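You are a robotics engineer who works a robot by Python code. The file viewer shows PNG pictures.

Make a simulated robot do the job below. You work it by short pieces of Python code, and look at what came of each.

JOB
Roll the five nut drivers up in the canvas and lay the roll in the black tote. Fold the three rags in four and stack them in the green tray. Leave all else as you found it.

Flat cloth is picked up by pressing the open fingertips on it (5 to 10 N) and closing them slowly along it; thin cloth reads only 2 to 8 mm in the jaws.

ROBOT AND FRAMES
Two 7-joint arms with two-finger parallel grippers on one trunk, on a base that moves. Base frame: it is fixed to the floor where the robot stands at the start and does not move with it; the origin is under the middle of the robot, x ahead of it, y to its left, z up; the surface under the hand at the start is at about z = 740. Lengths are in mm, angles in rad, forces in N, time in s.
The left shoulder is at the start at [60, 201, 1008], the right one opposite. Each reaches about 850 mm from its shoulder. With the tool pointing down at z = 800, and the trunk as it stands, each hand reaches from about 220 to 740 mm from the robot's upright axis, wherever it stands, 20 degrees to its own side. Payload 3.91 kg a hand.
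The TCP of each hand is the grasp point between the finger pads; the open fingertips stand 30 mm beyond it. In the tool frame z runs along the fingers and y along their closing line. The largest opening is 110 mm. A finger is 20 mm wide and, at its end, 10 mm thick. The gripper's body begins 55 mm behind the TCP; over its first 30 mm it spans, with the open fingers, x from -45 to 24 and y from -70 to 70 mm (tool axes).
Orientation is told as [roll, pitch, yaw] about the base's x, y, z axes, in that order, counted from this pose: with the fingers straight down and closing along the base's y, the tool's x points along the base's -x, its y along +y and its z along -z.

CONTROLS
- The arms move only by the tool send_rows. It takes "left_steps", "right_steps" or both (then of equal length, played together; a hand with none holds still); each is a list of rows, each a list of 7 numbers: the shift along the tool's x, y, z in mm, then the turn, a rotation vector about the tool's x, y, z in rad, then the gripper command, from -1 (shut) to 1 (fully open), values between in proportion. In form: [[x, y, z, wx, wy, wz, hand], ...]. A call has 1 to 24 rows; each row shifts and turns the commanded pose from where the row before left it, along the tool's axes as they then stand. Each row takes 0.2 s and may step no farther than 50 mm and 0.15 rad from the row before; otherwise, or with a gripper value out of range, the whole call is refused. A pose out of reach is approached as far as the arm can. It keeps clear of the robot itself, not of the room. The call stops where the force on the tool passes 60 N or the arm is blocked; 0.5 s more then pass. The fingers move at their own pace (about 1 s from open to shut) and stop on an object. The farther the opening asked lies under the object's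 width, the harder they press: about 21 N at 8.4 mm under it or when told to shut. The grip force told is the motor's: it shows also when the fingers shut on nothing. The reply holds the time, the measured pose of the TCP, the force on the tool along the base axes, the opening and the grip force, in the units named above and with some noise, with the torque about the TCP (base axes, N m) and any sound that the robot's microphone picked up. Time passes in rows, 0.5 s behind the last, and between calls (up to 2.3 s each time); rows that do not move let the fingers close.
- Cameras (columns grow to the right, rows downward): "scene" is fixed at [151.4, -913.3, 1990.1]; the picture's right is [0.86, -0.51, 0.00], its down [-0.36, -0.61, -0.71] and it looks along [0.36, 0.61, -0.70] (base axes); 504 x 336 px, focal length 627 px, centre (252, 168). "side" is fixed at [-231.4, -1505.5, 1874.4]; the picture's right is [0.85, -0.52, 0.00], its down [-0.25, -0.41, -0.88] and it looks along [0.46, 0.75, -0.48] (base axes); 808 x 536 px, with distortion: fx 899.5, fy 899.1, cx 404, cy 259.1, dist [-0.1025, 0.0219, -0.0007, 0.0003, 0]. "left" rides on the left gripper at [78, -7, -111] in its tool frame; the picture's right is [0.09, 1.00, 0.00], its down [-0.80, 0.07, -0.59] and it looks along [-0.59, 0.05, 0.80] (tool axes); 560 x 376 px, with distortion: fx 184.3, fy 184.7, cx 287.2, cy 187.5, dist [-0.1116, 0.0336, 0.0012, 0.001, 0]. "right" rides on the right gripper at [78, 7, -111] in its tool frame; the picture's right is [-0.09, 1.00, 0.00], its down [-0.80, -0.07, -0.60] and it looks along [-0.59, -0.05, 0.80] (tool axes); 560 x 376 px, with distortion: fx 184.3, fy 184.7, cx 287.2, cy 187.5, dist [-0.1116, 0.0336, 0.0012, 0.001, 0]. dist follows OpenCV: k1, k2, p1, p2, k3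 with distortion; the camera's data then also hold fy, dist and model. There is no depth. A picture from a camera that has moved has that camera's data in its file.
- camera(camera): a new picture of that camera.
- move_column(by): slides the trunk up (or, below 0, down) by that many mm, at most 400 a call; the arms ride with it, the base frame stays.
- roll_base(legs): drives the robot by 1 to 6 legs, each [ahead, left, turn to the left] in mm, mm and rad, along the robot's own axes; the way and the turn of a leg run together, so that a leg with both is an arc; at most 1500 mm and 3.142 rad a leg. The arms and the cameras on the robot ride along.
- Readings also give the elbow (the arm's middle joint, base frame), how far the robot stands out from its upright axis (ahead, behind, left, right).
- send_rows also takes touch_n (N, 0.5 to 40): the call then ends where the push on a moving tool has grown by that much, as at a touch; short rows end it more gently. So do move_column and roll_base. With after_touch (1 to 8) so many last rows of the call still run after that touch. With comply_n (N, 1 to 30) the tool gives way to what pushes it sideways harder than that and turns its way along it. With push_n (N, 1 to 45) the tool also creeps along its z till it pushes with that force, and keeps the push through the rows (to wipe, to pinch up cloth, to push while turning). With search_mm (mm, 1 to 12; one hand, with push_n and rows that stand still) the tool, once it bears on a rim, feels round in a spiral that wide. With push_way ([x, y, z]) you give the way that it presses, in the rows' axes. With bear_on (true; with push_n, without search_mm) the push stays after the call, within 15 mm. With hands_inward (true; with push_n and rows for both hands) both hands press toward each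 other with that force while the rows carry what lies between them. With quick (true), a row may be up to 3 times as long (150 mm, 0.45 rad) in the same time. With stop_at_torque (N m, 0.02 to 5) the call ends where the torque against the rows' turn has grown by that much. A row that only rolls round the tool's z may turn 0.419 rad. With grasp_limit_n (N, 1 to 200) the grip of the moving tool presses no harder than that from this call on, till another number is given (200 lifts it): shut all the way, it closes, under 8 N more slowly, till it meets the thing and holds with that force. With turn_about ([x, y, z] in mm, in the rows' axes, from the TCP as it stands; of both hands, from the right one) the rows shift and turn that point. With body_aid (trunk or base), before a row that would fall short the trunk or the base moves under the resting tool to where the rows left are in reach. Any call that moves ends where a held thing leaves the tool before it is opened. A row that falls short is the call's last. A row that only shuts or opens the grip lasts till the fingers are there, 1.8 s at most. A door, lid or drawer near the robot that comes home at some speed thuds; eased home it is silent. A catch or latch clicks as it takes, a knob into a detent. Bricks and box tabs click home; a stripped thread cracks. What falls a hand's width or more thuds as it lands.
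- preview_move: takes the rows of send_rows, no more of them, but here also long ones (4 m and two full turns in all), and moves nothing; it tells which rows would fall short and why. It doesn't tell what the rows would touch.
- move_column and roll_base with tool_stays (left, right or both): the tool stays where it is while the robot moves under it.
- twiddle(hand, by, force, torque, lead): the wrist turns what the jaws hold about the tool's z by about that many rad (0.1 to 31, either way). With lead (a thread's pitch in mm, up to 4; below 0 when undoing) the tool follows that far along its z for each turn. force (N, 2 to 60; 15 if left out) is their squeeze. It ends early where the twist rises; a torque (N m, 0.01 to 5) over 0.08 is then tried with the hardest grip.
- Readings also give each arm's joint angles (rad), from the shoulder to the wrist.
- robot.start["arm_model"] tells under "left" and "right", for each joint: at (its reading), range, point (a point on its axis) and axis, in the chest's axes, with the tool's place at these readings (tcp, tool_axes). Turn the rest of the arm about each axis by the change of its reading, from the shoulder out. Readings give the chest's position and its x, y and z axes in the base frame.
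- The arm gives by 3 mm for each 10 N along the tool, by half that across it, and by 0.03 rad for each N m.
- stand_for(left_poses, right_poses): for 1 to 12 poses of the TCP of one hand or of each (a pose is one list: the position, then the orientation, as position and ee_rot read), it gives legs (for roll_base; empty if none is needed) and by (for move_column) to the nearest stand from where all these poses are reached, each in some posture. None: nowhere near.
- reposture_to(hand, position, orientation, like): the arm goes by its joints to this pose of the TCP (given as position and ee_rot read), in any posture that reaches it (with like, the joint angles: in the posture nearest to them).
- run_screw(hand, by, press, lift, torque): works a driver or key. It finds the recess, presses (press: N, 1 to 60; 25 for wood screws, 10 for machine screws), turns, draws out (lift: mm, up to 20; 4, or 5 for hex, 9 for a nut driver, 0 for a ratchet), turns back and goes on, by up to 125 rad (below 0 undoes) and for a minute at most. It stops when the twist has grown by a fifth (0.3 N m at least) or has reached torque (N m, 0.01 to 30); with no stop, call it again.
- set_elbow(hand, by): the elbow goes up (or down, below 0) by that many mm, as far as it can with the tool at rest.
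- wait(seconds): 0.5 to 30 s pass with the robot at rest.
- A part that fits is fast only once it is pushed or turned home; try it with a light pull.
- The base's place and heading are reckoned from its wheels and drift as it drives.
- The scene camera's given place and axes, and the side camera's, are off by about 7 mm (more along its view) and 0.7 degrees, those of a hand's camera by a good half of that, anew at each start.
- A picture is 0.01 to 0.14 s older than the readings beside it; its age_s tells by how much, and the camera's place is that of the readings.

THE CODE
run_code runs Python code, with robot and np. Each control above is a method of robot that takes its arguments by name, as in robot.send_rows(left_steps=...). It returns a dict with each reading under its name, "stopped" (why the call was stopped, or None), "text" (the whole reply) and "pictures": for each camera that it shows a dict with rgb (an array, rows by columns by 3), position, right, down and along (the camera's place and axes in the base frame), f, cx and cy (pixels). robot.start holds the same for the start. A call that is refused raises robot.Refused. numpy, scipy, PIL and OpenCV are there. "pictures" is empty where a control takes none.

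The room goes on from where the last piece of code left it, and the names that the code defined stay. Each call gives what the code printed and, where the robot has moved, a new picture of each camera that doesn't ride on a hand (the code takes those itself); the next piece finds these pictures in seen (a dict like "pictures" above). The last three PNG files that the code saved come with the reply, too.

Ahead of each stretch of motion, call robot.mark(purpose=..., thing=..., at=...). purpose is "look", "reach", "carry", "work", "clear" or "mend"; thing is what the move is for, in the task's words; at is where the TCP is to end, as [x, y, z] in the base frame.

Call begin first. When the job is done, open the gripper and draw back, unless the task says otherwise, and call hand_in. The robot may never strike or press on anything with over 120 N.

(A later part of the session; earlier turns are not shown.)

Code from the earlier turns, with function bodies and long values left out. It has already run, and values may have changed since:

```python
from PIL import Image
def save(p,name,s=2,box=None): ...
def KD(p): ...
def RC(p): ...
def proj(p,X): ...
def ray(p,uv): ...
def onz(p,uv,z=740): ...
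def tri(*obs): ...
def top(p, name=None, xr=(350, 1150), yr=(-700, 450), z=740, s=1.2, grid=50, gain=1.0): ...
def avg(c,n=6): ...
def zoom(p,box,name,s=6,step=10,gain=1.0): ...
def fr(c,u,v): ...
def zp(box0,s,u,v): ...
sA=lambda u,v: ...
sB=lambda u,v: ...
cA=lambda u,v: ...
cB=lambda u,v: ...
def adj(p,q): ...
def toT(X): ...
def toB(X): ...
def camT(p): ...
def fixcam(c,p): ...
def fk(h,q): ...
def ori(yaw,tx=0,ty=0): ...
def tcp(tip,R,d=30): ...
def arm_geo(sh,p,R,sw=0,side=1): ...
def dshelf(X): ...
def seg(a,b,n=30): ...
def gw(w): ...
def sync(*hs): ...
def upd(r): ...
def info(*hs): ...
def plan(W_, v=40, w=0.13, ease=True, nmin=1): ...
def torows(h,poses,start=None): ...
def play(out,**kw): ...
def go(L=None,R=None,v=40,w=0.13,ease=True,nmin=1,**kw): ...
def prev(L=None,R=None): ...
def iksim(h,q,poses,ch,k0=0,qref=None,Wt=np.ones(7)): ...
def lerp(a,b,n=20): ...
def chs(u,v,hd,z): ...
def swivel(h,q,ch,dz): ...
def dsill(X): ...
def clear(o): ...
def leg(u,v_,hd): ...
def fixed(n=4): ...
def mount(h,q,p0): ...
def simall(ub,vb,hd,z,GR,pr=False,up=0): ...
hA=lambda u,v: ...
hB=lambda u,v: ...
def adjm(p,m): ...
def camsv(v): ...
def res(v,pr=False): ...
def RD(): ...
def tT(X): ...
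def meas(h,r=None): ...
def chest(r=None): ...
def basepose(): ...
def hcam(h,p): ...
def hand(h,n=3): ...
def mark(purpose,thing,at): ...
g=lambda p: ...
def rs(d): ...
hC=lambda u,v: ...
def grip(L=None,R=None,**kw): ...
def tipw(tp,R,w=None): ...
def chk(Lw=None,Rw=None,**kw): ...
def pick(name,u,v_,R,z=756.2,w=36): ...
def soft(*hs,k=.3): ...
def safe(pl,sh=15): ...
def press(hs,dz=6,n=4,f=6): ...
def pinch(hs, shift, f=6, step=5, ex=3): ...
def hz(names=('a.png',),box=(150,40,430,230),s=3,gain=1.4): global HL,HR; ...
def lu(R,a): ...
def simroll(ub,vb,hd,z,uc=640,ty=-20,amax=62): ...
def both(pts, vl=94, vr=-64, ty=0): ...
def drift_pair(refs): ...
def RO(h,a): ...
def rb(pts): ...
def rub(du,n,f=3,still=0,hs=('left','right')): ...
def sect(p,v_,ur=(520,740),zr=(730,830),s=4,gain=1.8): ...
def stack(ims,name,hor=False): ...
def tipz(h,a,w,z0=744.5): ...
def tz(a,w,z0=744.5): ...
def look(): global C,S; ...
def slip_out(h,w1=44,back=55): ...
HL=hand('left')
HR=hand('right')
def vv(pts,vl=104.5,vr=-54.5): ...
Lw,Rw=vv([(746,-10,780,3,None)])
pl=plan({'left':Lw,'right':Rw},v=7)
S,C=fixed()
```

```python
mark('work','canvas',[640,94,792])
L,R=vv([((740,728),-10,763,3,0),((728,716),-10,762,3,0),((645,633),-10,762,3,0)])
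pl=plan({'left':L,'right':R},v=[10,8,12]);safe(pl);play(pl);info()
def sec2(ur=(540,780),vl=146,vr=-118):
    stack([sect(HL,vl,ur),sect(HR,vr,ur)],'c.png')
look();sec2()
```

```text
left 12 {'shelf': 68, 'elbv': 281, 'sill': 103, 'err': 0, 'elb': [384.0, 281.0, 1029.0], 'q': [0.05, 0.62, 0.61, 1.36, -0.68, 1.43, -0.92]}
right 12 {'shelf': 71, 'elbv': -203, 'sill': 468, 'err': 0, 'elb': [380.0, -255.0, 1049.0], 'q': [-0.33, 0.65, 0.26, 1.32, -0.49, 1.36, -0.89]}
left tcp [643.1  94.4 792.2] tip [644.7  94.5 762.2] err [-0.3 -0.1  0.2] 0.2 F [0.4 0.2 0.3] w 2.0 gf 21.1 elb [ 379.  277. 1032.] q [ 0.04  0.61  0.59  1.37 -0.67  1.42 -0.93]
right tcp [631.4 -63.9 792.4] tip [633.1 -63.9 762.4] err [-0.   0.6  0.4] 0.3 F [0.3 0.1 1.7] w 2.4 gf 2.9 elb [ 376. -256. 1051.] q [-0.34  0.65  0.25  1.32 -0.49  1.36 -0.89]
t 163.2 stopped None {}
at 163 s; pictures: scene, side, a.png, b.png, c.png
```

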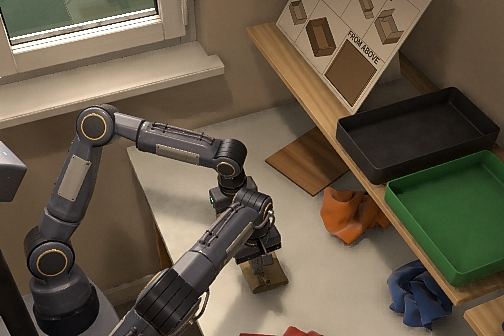

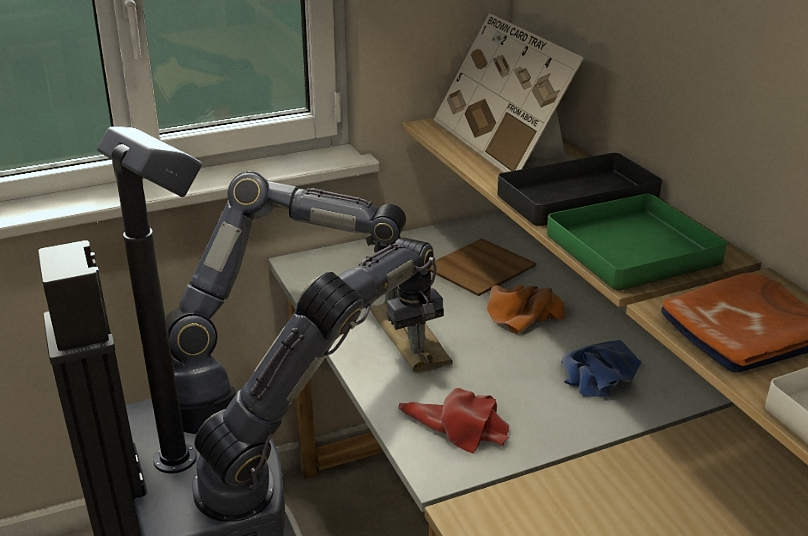

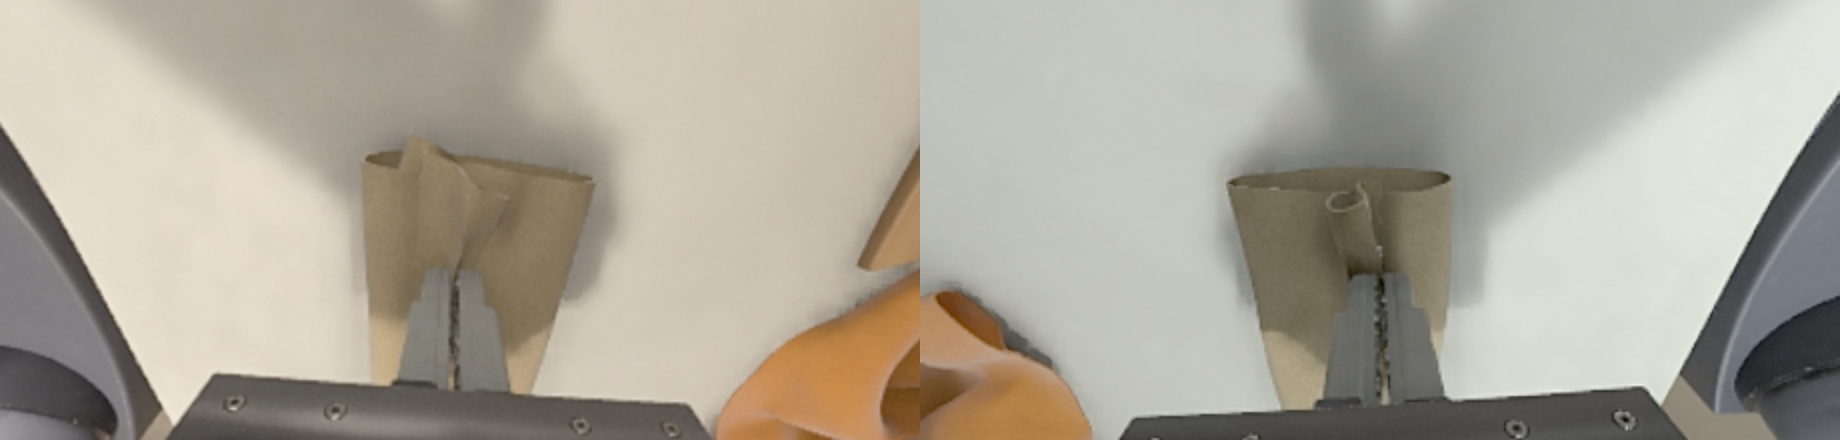

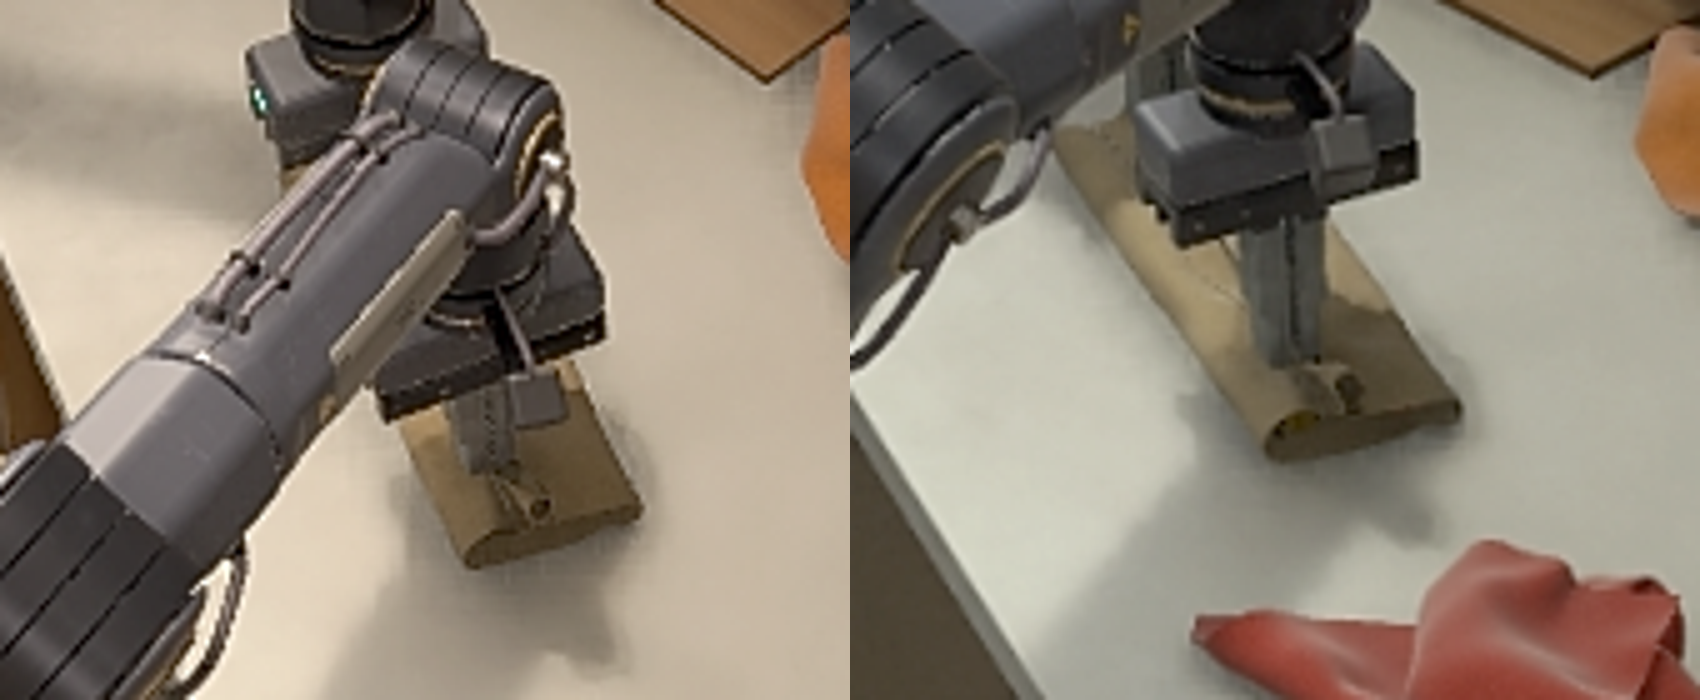

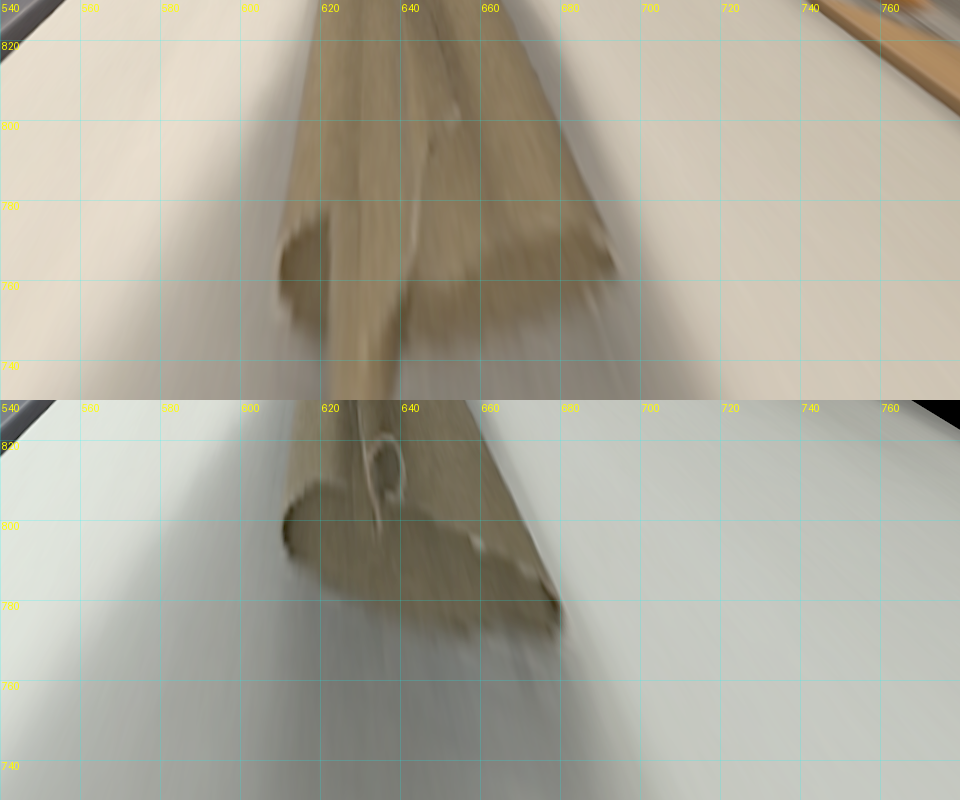

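```python
def tops(z=750,xr=(540,760),yr=(-170,200),s=2.4,ps=None):
    ims=[]
    for p in ps or (HL,HR,S,C):
        top(p,'b.png',xr,yr,z,s,20,1.6);ims.append(Image.open('b.png').copy())
    W_,H=ims[0].size;I=Image.new('RGB',(2*W_,(len(ims)+1)//2*H))
    for i,a in enumerate(ims):I.paste(a,(i%2*W_,i//2*H))
    I.save('b.png')
tops(745)
S=fixed()[0]
stack([zoom(S,(400,335,465,385),'a.png',12,0,1.6),zoom(C,(240,255,295,305),'a.png',12,0,1.6)],'a.png',True)
stack([zoom(HL,(230,75,370,165),'c.png',7,0,1.8),zoom(HR,(200,75,340,165),'c.png',7,0,1.8)],'c.png',True)
```

```text
at 163 s; pictures: b.png, a.png, c.png
```

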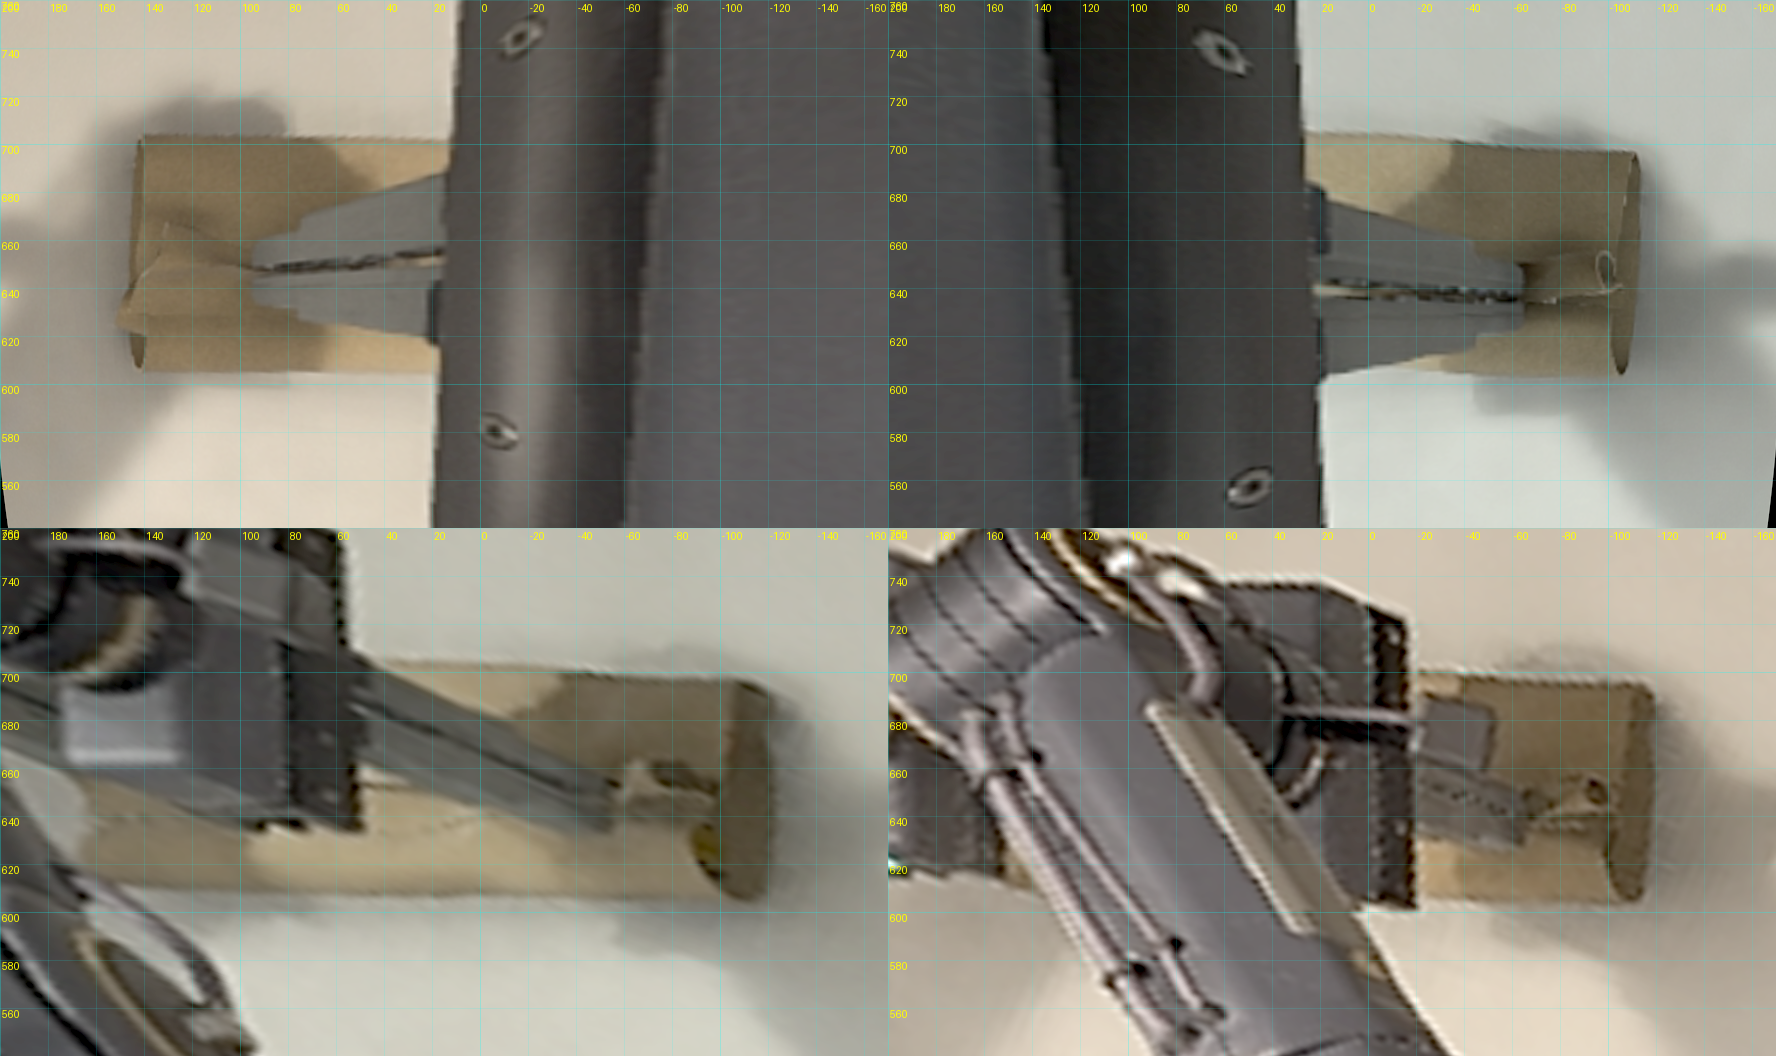

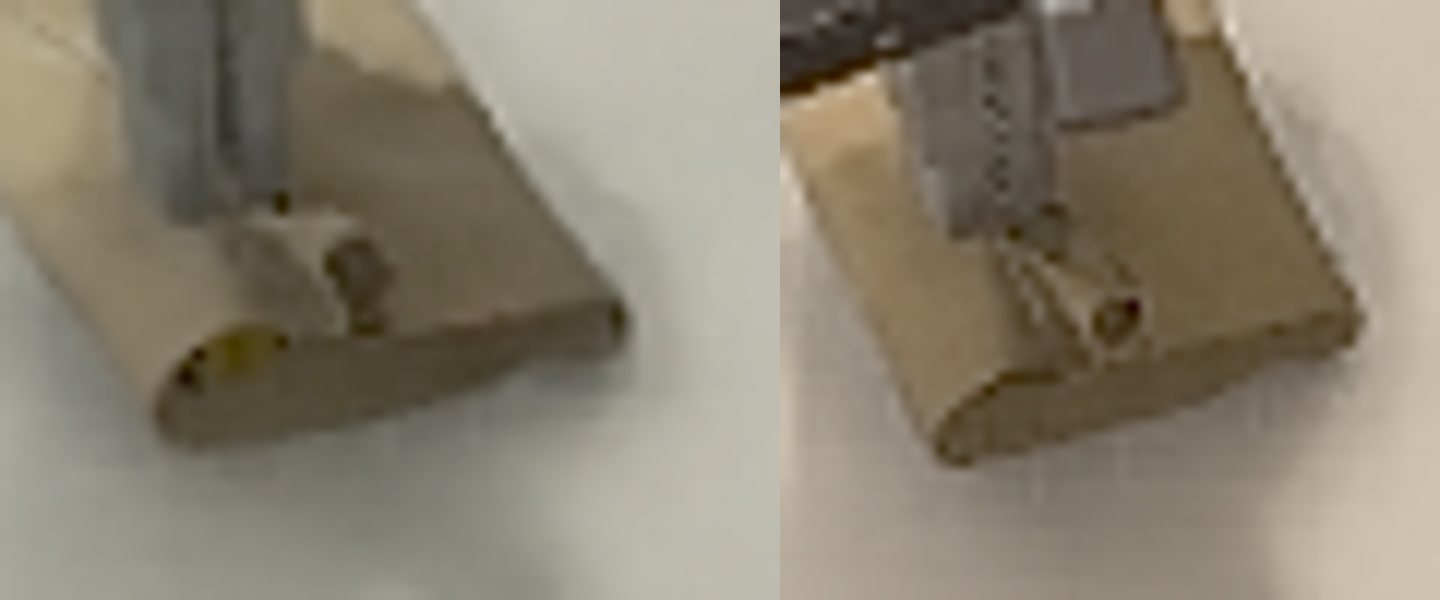

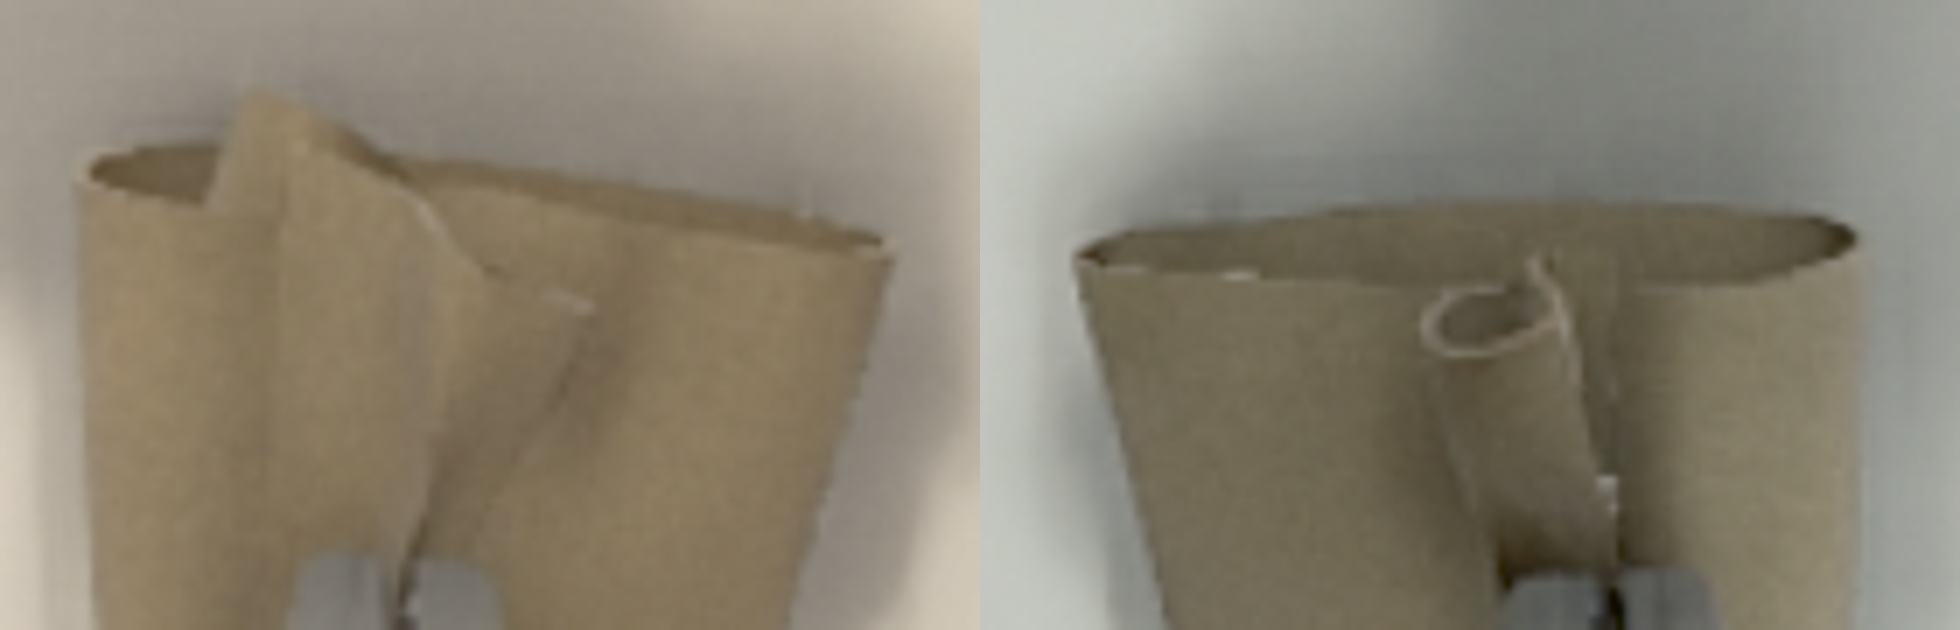

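```python
mark('work','canvas',[585,94,786])
L,R=vv([((612,606),-10,761,3,0),((597,593),-10,759.5,3,0)])
pl=plan({'left':L,'right':R},v=[9,7]);safe(pl);play(pl);info()
def ends(bl=(230,75,370,165),br=(200,75,340,165),bs=(385,335,450,385),bc=(225,260,280,310),ur=(540,780),vl=147,vr=-110):
    global HL,HR,S,C
    HL=hand('left');HR=hand('right');S,C=fixed()
    stack([zoom(HL,bl,'a.png',7,0,1.8),zoom(HR,br,'a.png',7,0,1.8)],'a.png',True)
    stack([zoom(S,bs,'b.png',12,0,1.6),zoom(C,bc,'b.png',12,0,1.6)],'b.png',True)
    stack([sect(HL,vl,ur),sect(HR,vr,ur)],'c.png')
ends(bl=(240,75,380,165),br=(190,75,330,165),ur=(520,760))
```

```text
left 7 {'shelf': 173, 'elbv': 290, 'sill': 101, 'err': 0, 'elb': [348.0, 290.0, 1050.0], 'q': [0.07, 0.5, 0.61, 1.56, -0.63, 1.35, -0.87]}
right 7 {'shelf': 184, 'elbv': -256, 'sill': 468, 'err': 0, 'elb': [353.0, -266.0, 1064.0], 'q': [-0.34, 0.56, 0.26, 1.48, -0.48, 1.3, -0.84]}
left tcp [594.9  94.5 793.2] tip [596.7  94.6 763.3] err [-0.5 -0.   3.7] 0.4 F [0.1 1.5 8.6] w 2.0 gf 21.2 elb [ 343.  288. 1052.] q [ 0.06  0.48  0.61  1.56 -0.62  1.35 -0.87]
right tcp [591.1 -64.4 789.4] tip [592.8 -64.5 759.4] err [-0.3  0.1 -0.1] 0.3 F [-0.2 -0.   0.6] w 2.4 gf 2.4 elb [ 351. -268. 1065.] q [-0.35  0.55  0.26  1.49 -0.48  1.3  -0.83]
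t 164.9 stopped None {}
at 165 s; pictures: scene, side, a.png, b.png, c.png
```

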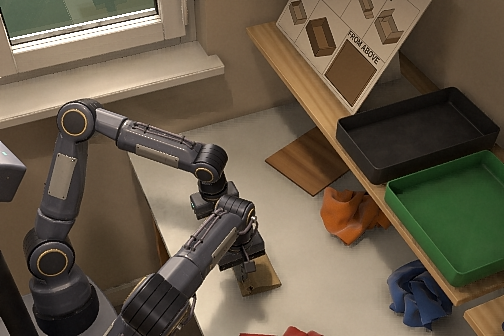

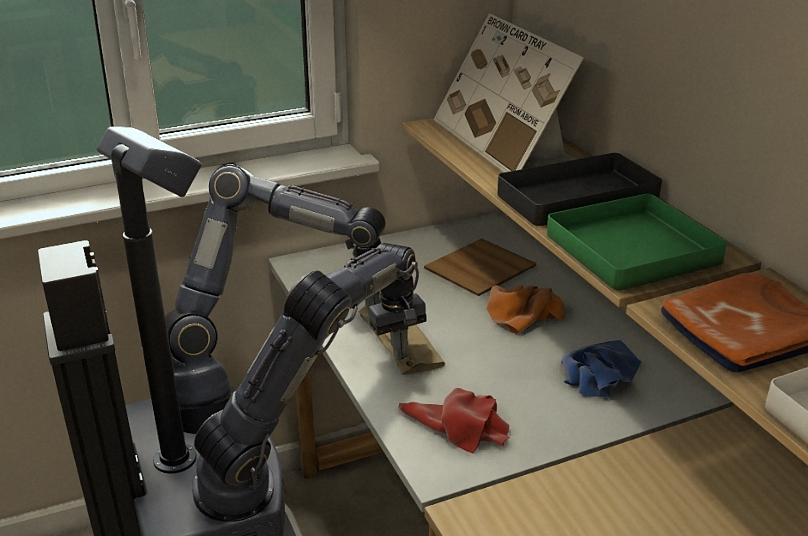

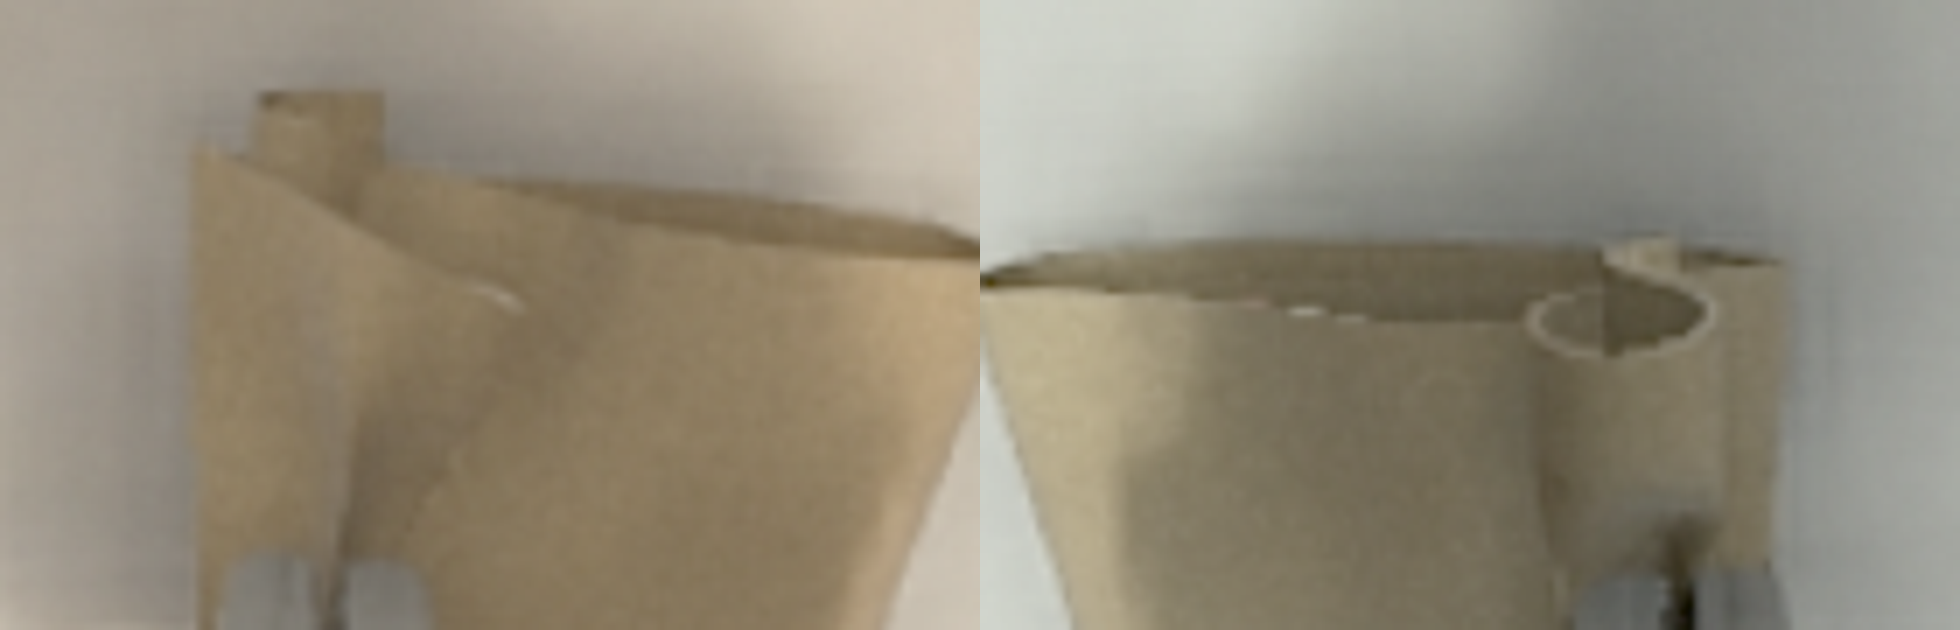

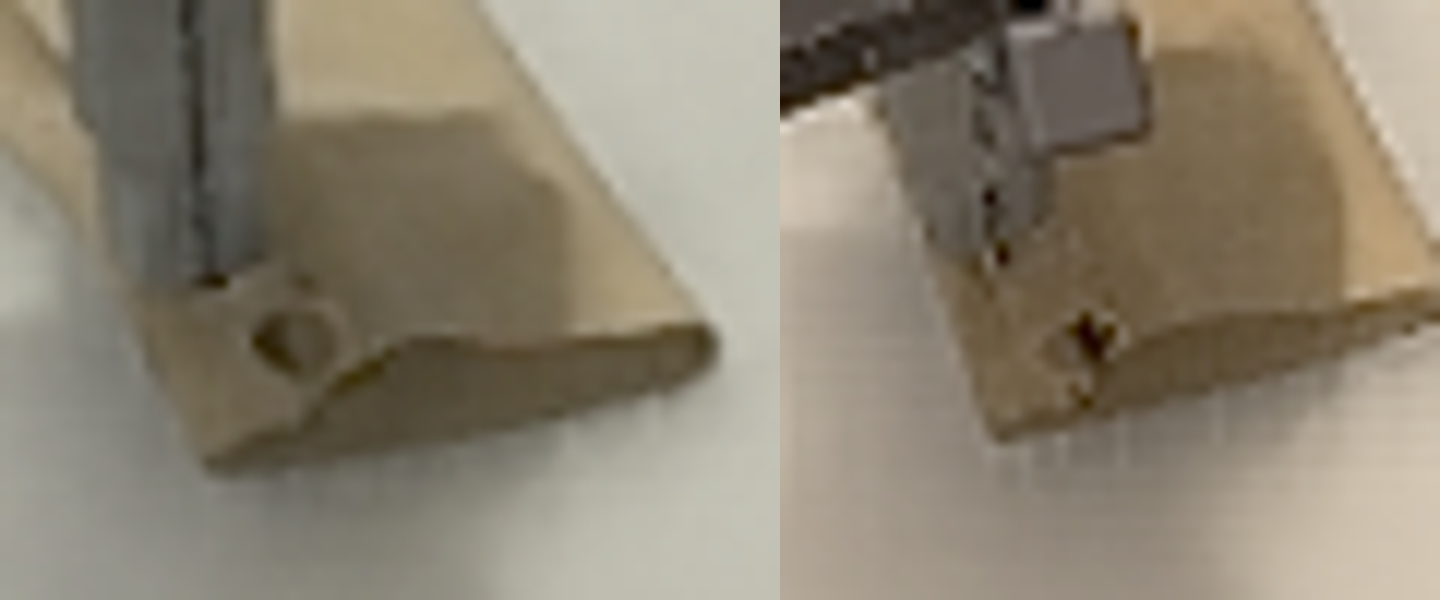

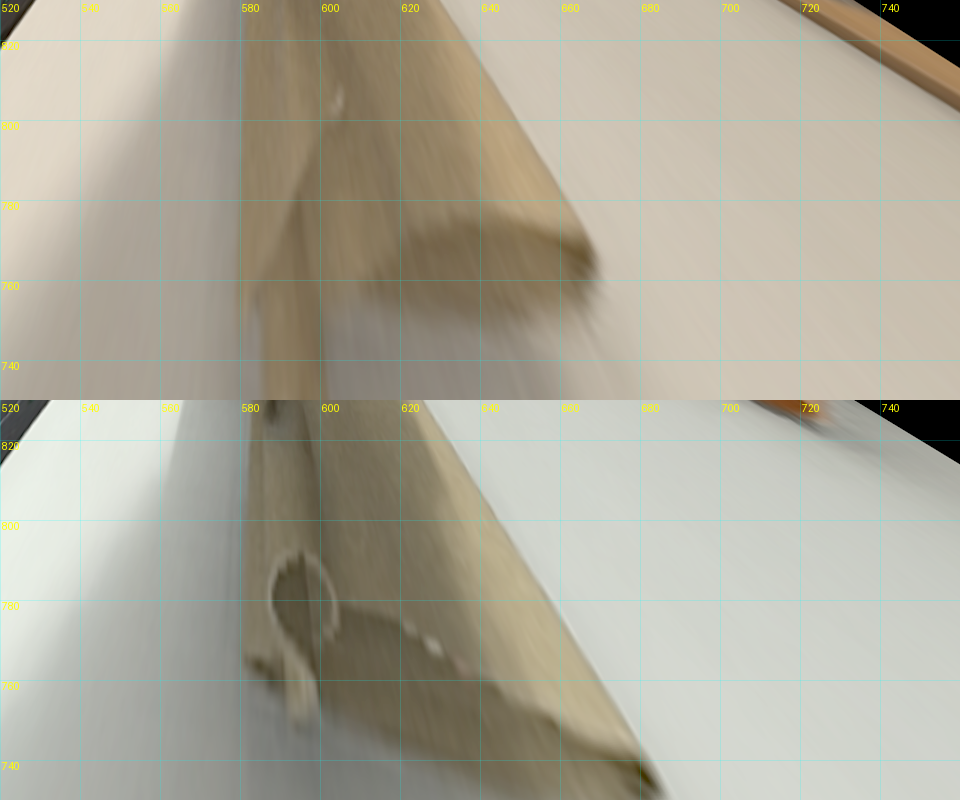

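```python
mark('work','canvas',[535,94,792])
L,R=vv([((588,582),-10,766,3,0),(560,-10,770,3,0),(538,-10,765,3,0)])
pl=plan({'left':L,'right':R},v=[8,12,10]);safe(pl);play(pl);info()
ends(bl=(250,65,410,175),br=(160,65,320,175),ur=(470,710))
```

```text
left 8 {'shelf': 217, 'elbv': 297, 'sill': 102, 'err': 0, 'elb': [299.0, 297.0, 1070.0], 'q': [0.09, 0.34, 0.65, 1.75, -0.55, 1.3, -0.83]}
right 8 {'shelf': 222, 'elbv': -267, 'sill': 468, 'err': 0, 'elb': [316.0, -281.0, 1081.0], 'q': [-0.38, 0.44, 0.29, 1.66, -0.45, 1.27, -0.76]}
left tcp [536.6  93.8 795.3] tip [538.3  93.9 765.3] err [ 0.2 -0.7  0.3] 0.3 F [ 0.1 -0.1  0. ] w 2.0 gf 21.3 elb [ 297.  295. 1072.] q [ 0.08  0.33  0.64  1.76 -0.55  1.3  -0.83]
right tcp [536.7 -64.3 794.4] tip [538.3 -64.4 764.4] err [ 0.2  0.2 -0.6] 0.3 F [0.2 0.1 0. ] w 2.4 gf 2.0 elb [ 315. -283. 1081.] q [-0.38  0.43  0.29  1.67 -0.45  1.27 -0.76]
t 167.0 stopped None {}
at 167 s; pictures: scene, side, b.png, c.png
```

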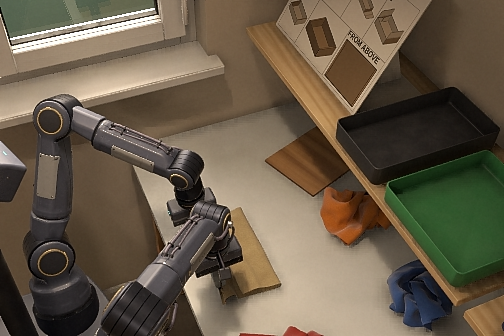

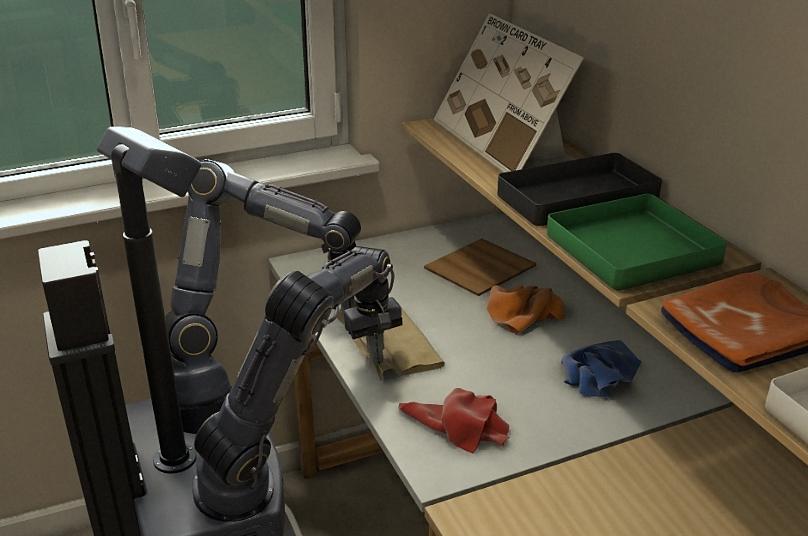

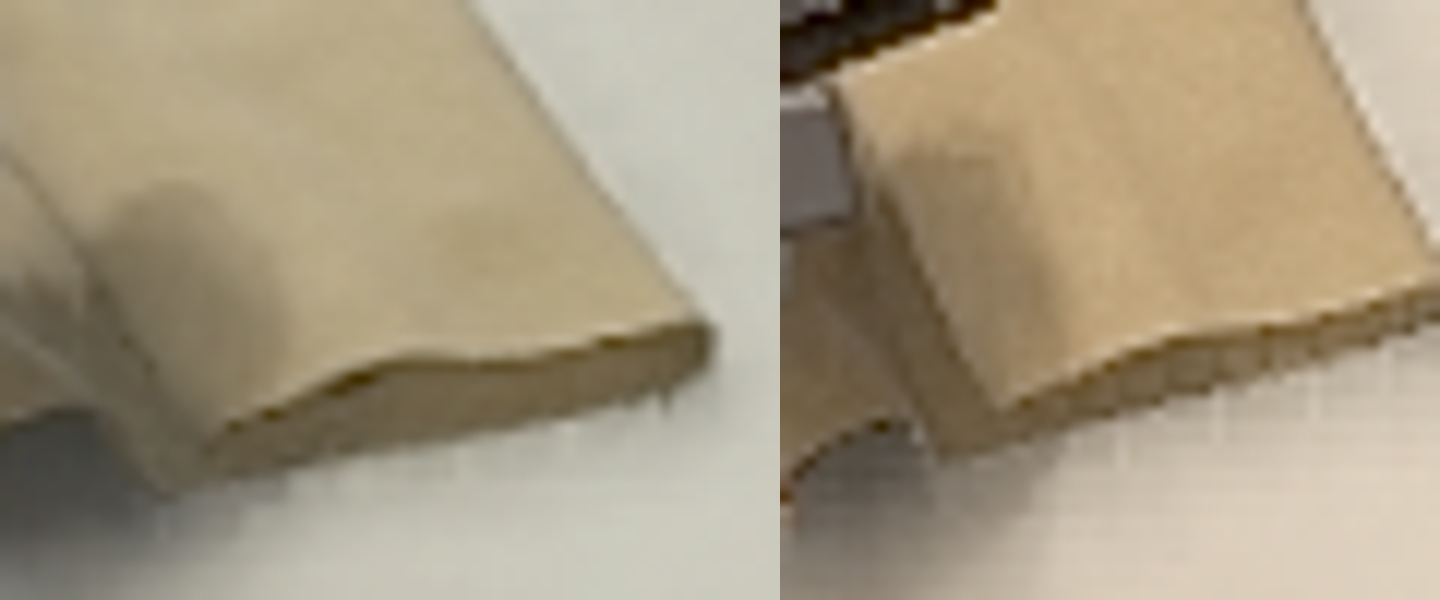

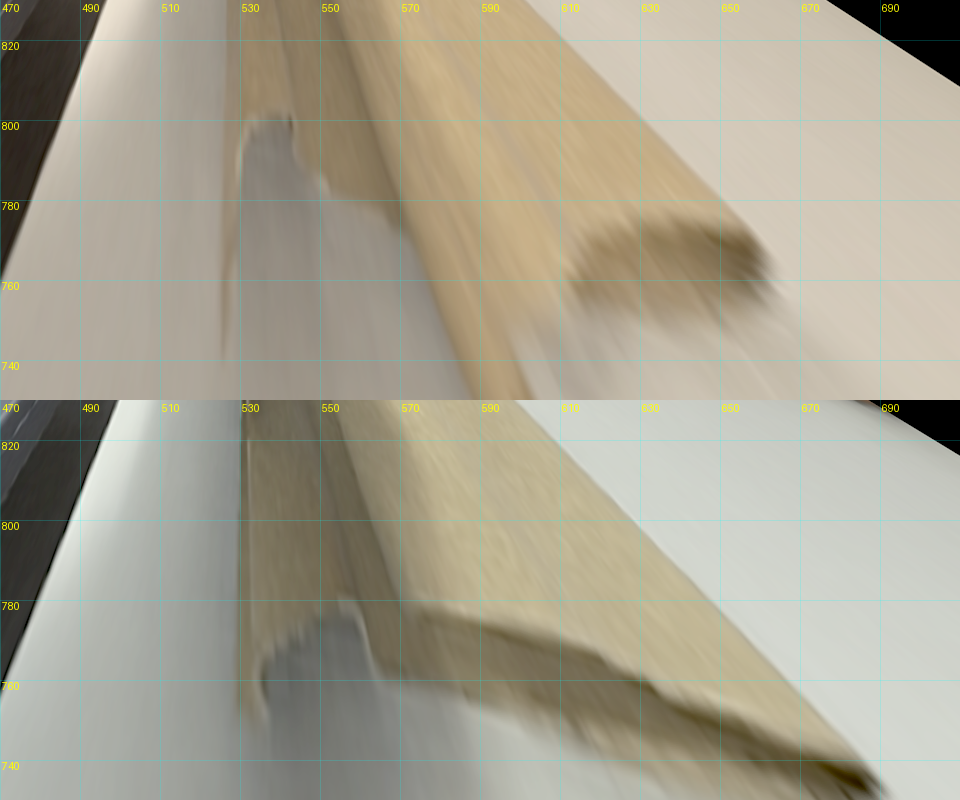

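```python
tops(745,xr=(480,700))
stack([zoom(HL,(250,65,440,185),'a.png',5,0,1.8),zoom(HR,(130,65,320,185),'a.png',5,0,1.8)],'a.png',True)
stack([zoom(S,(360,315,450,390),'c.png',9,0,1.6),zoom(C,(200,235,290,310),'c.png',9,0,1.6)],'c.png',True)
```

```text
at 167 s; pictures: b.png, a.png, c.png
```

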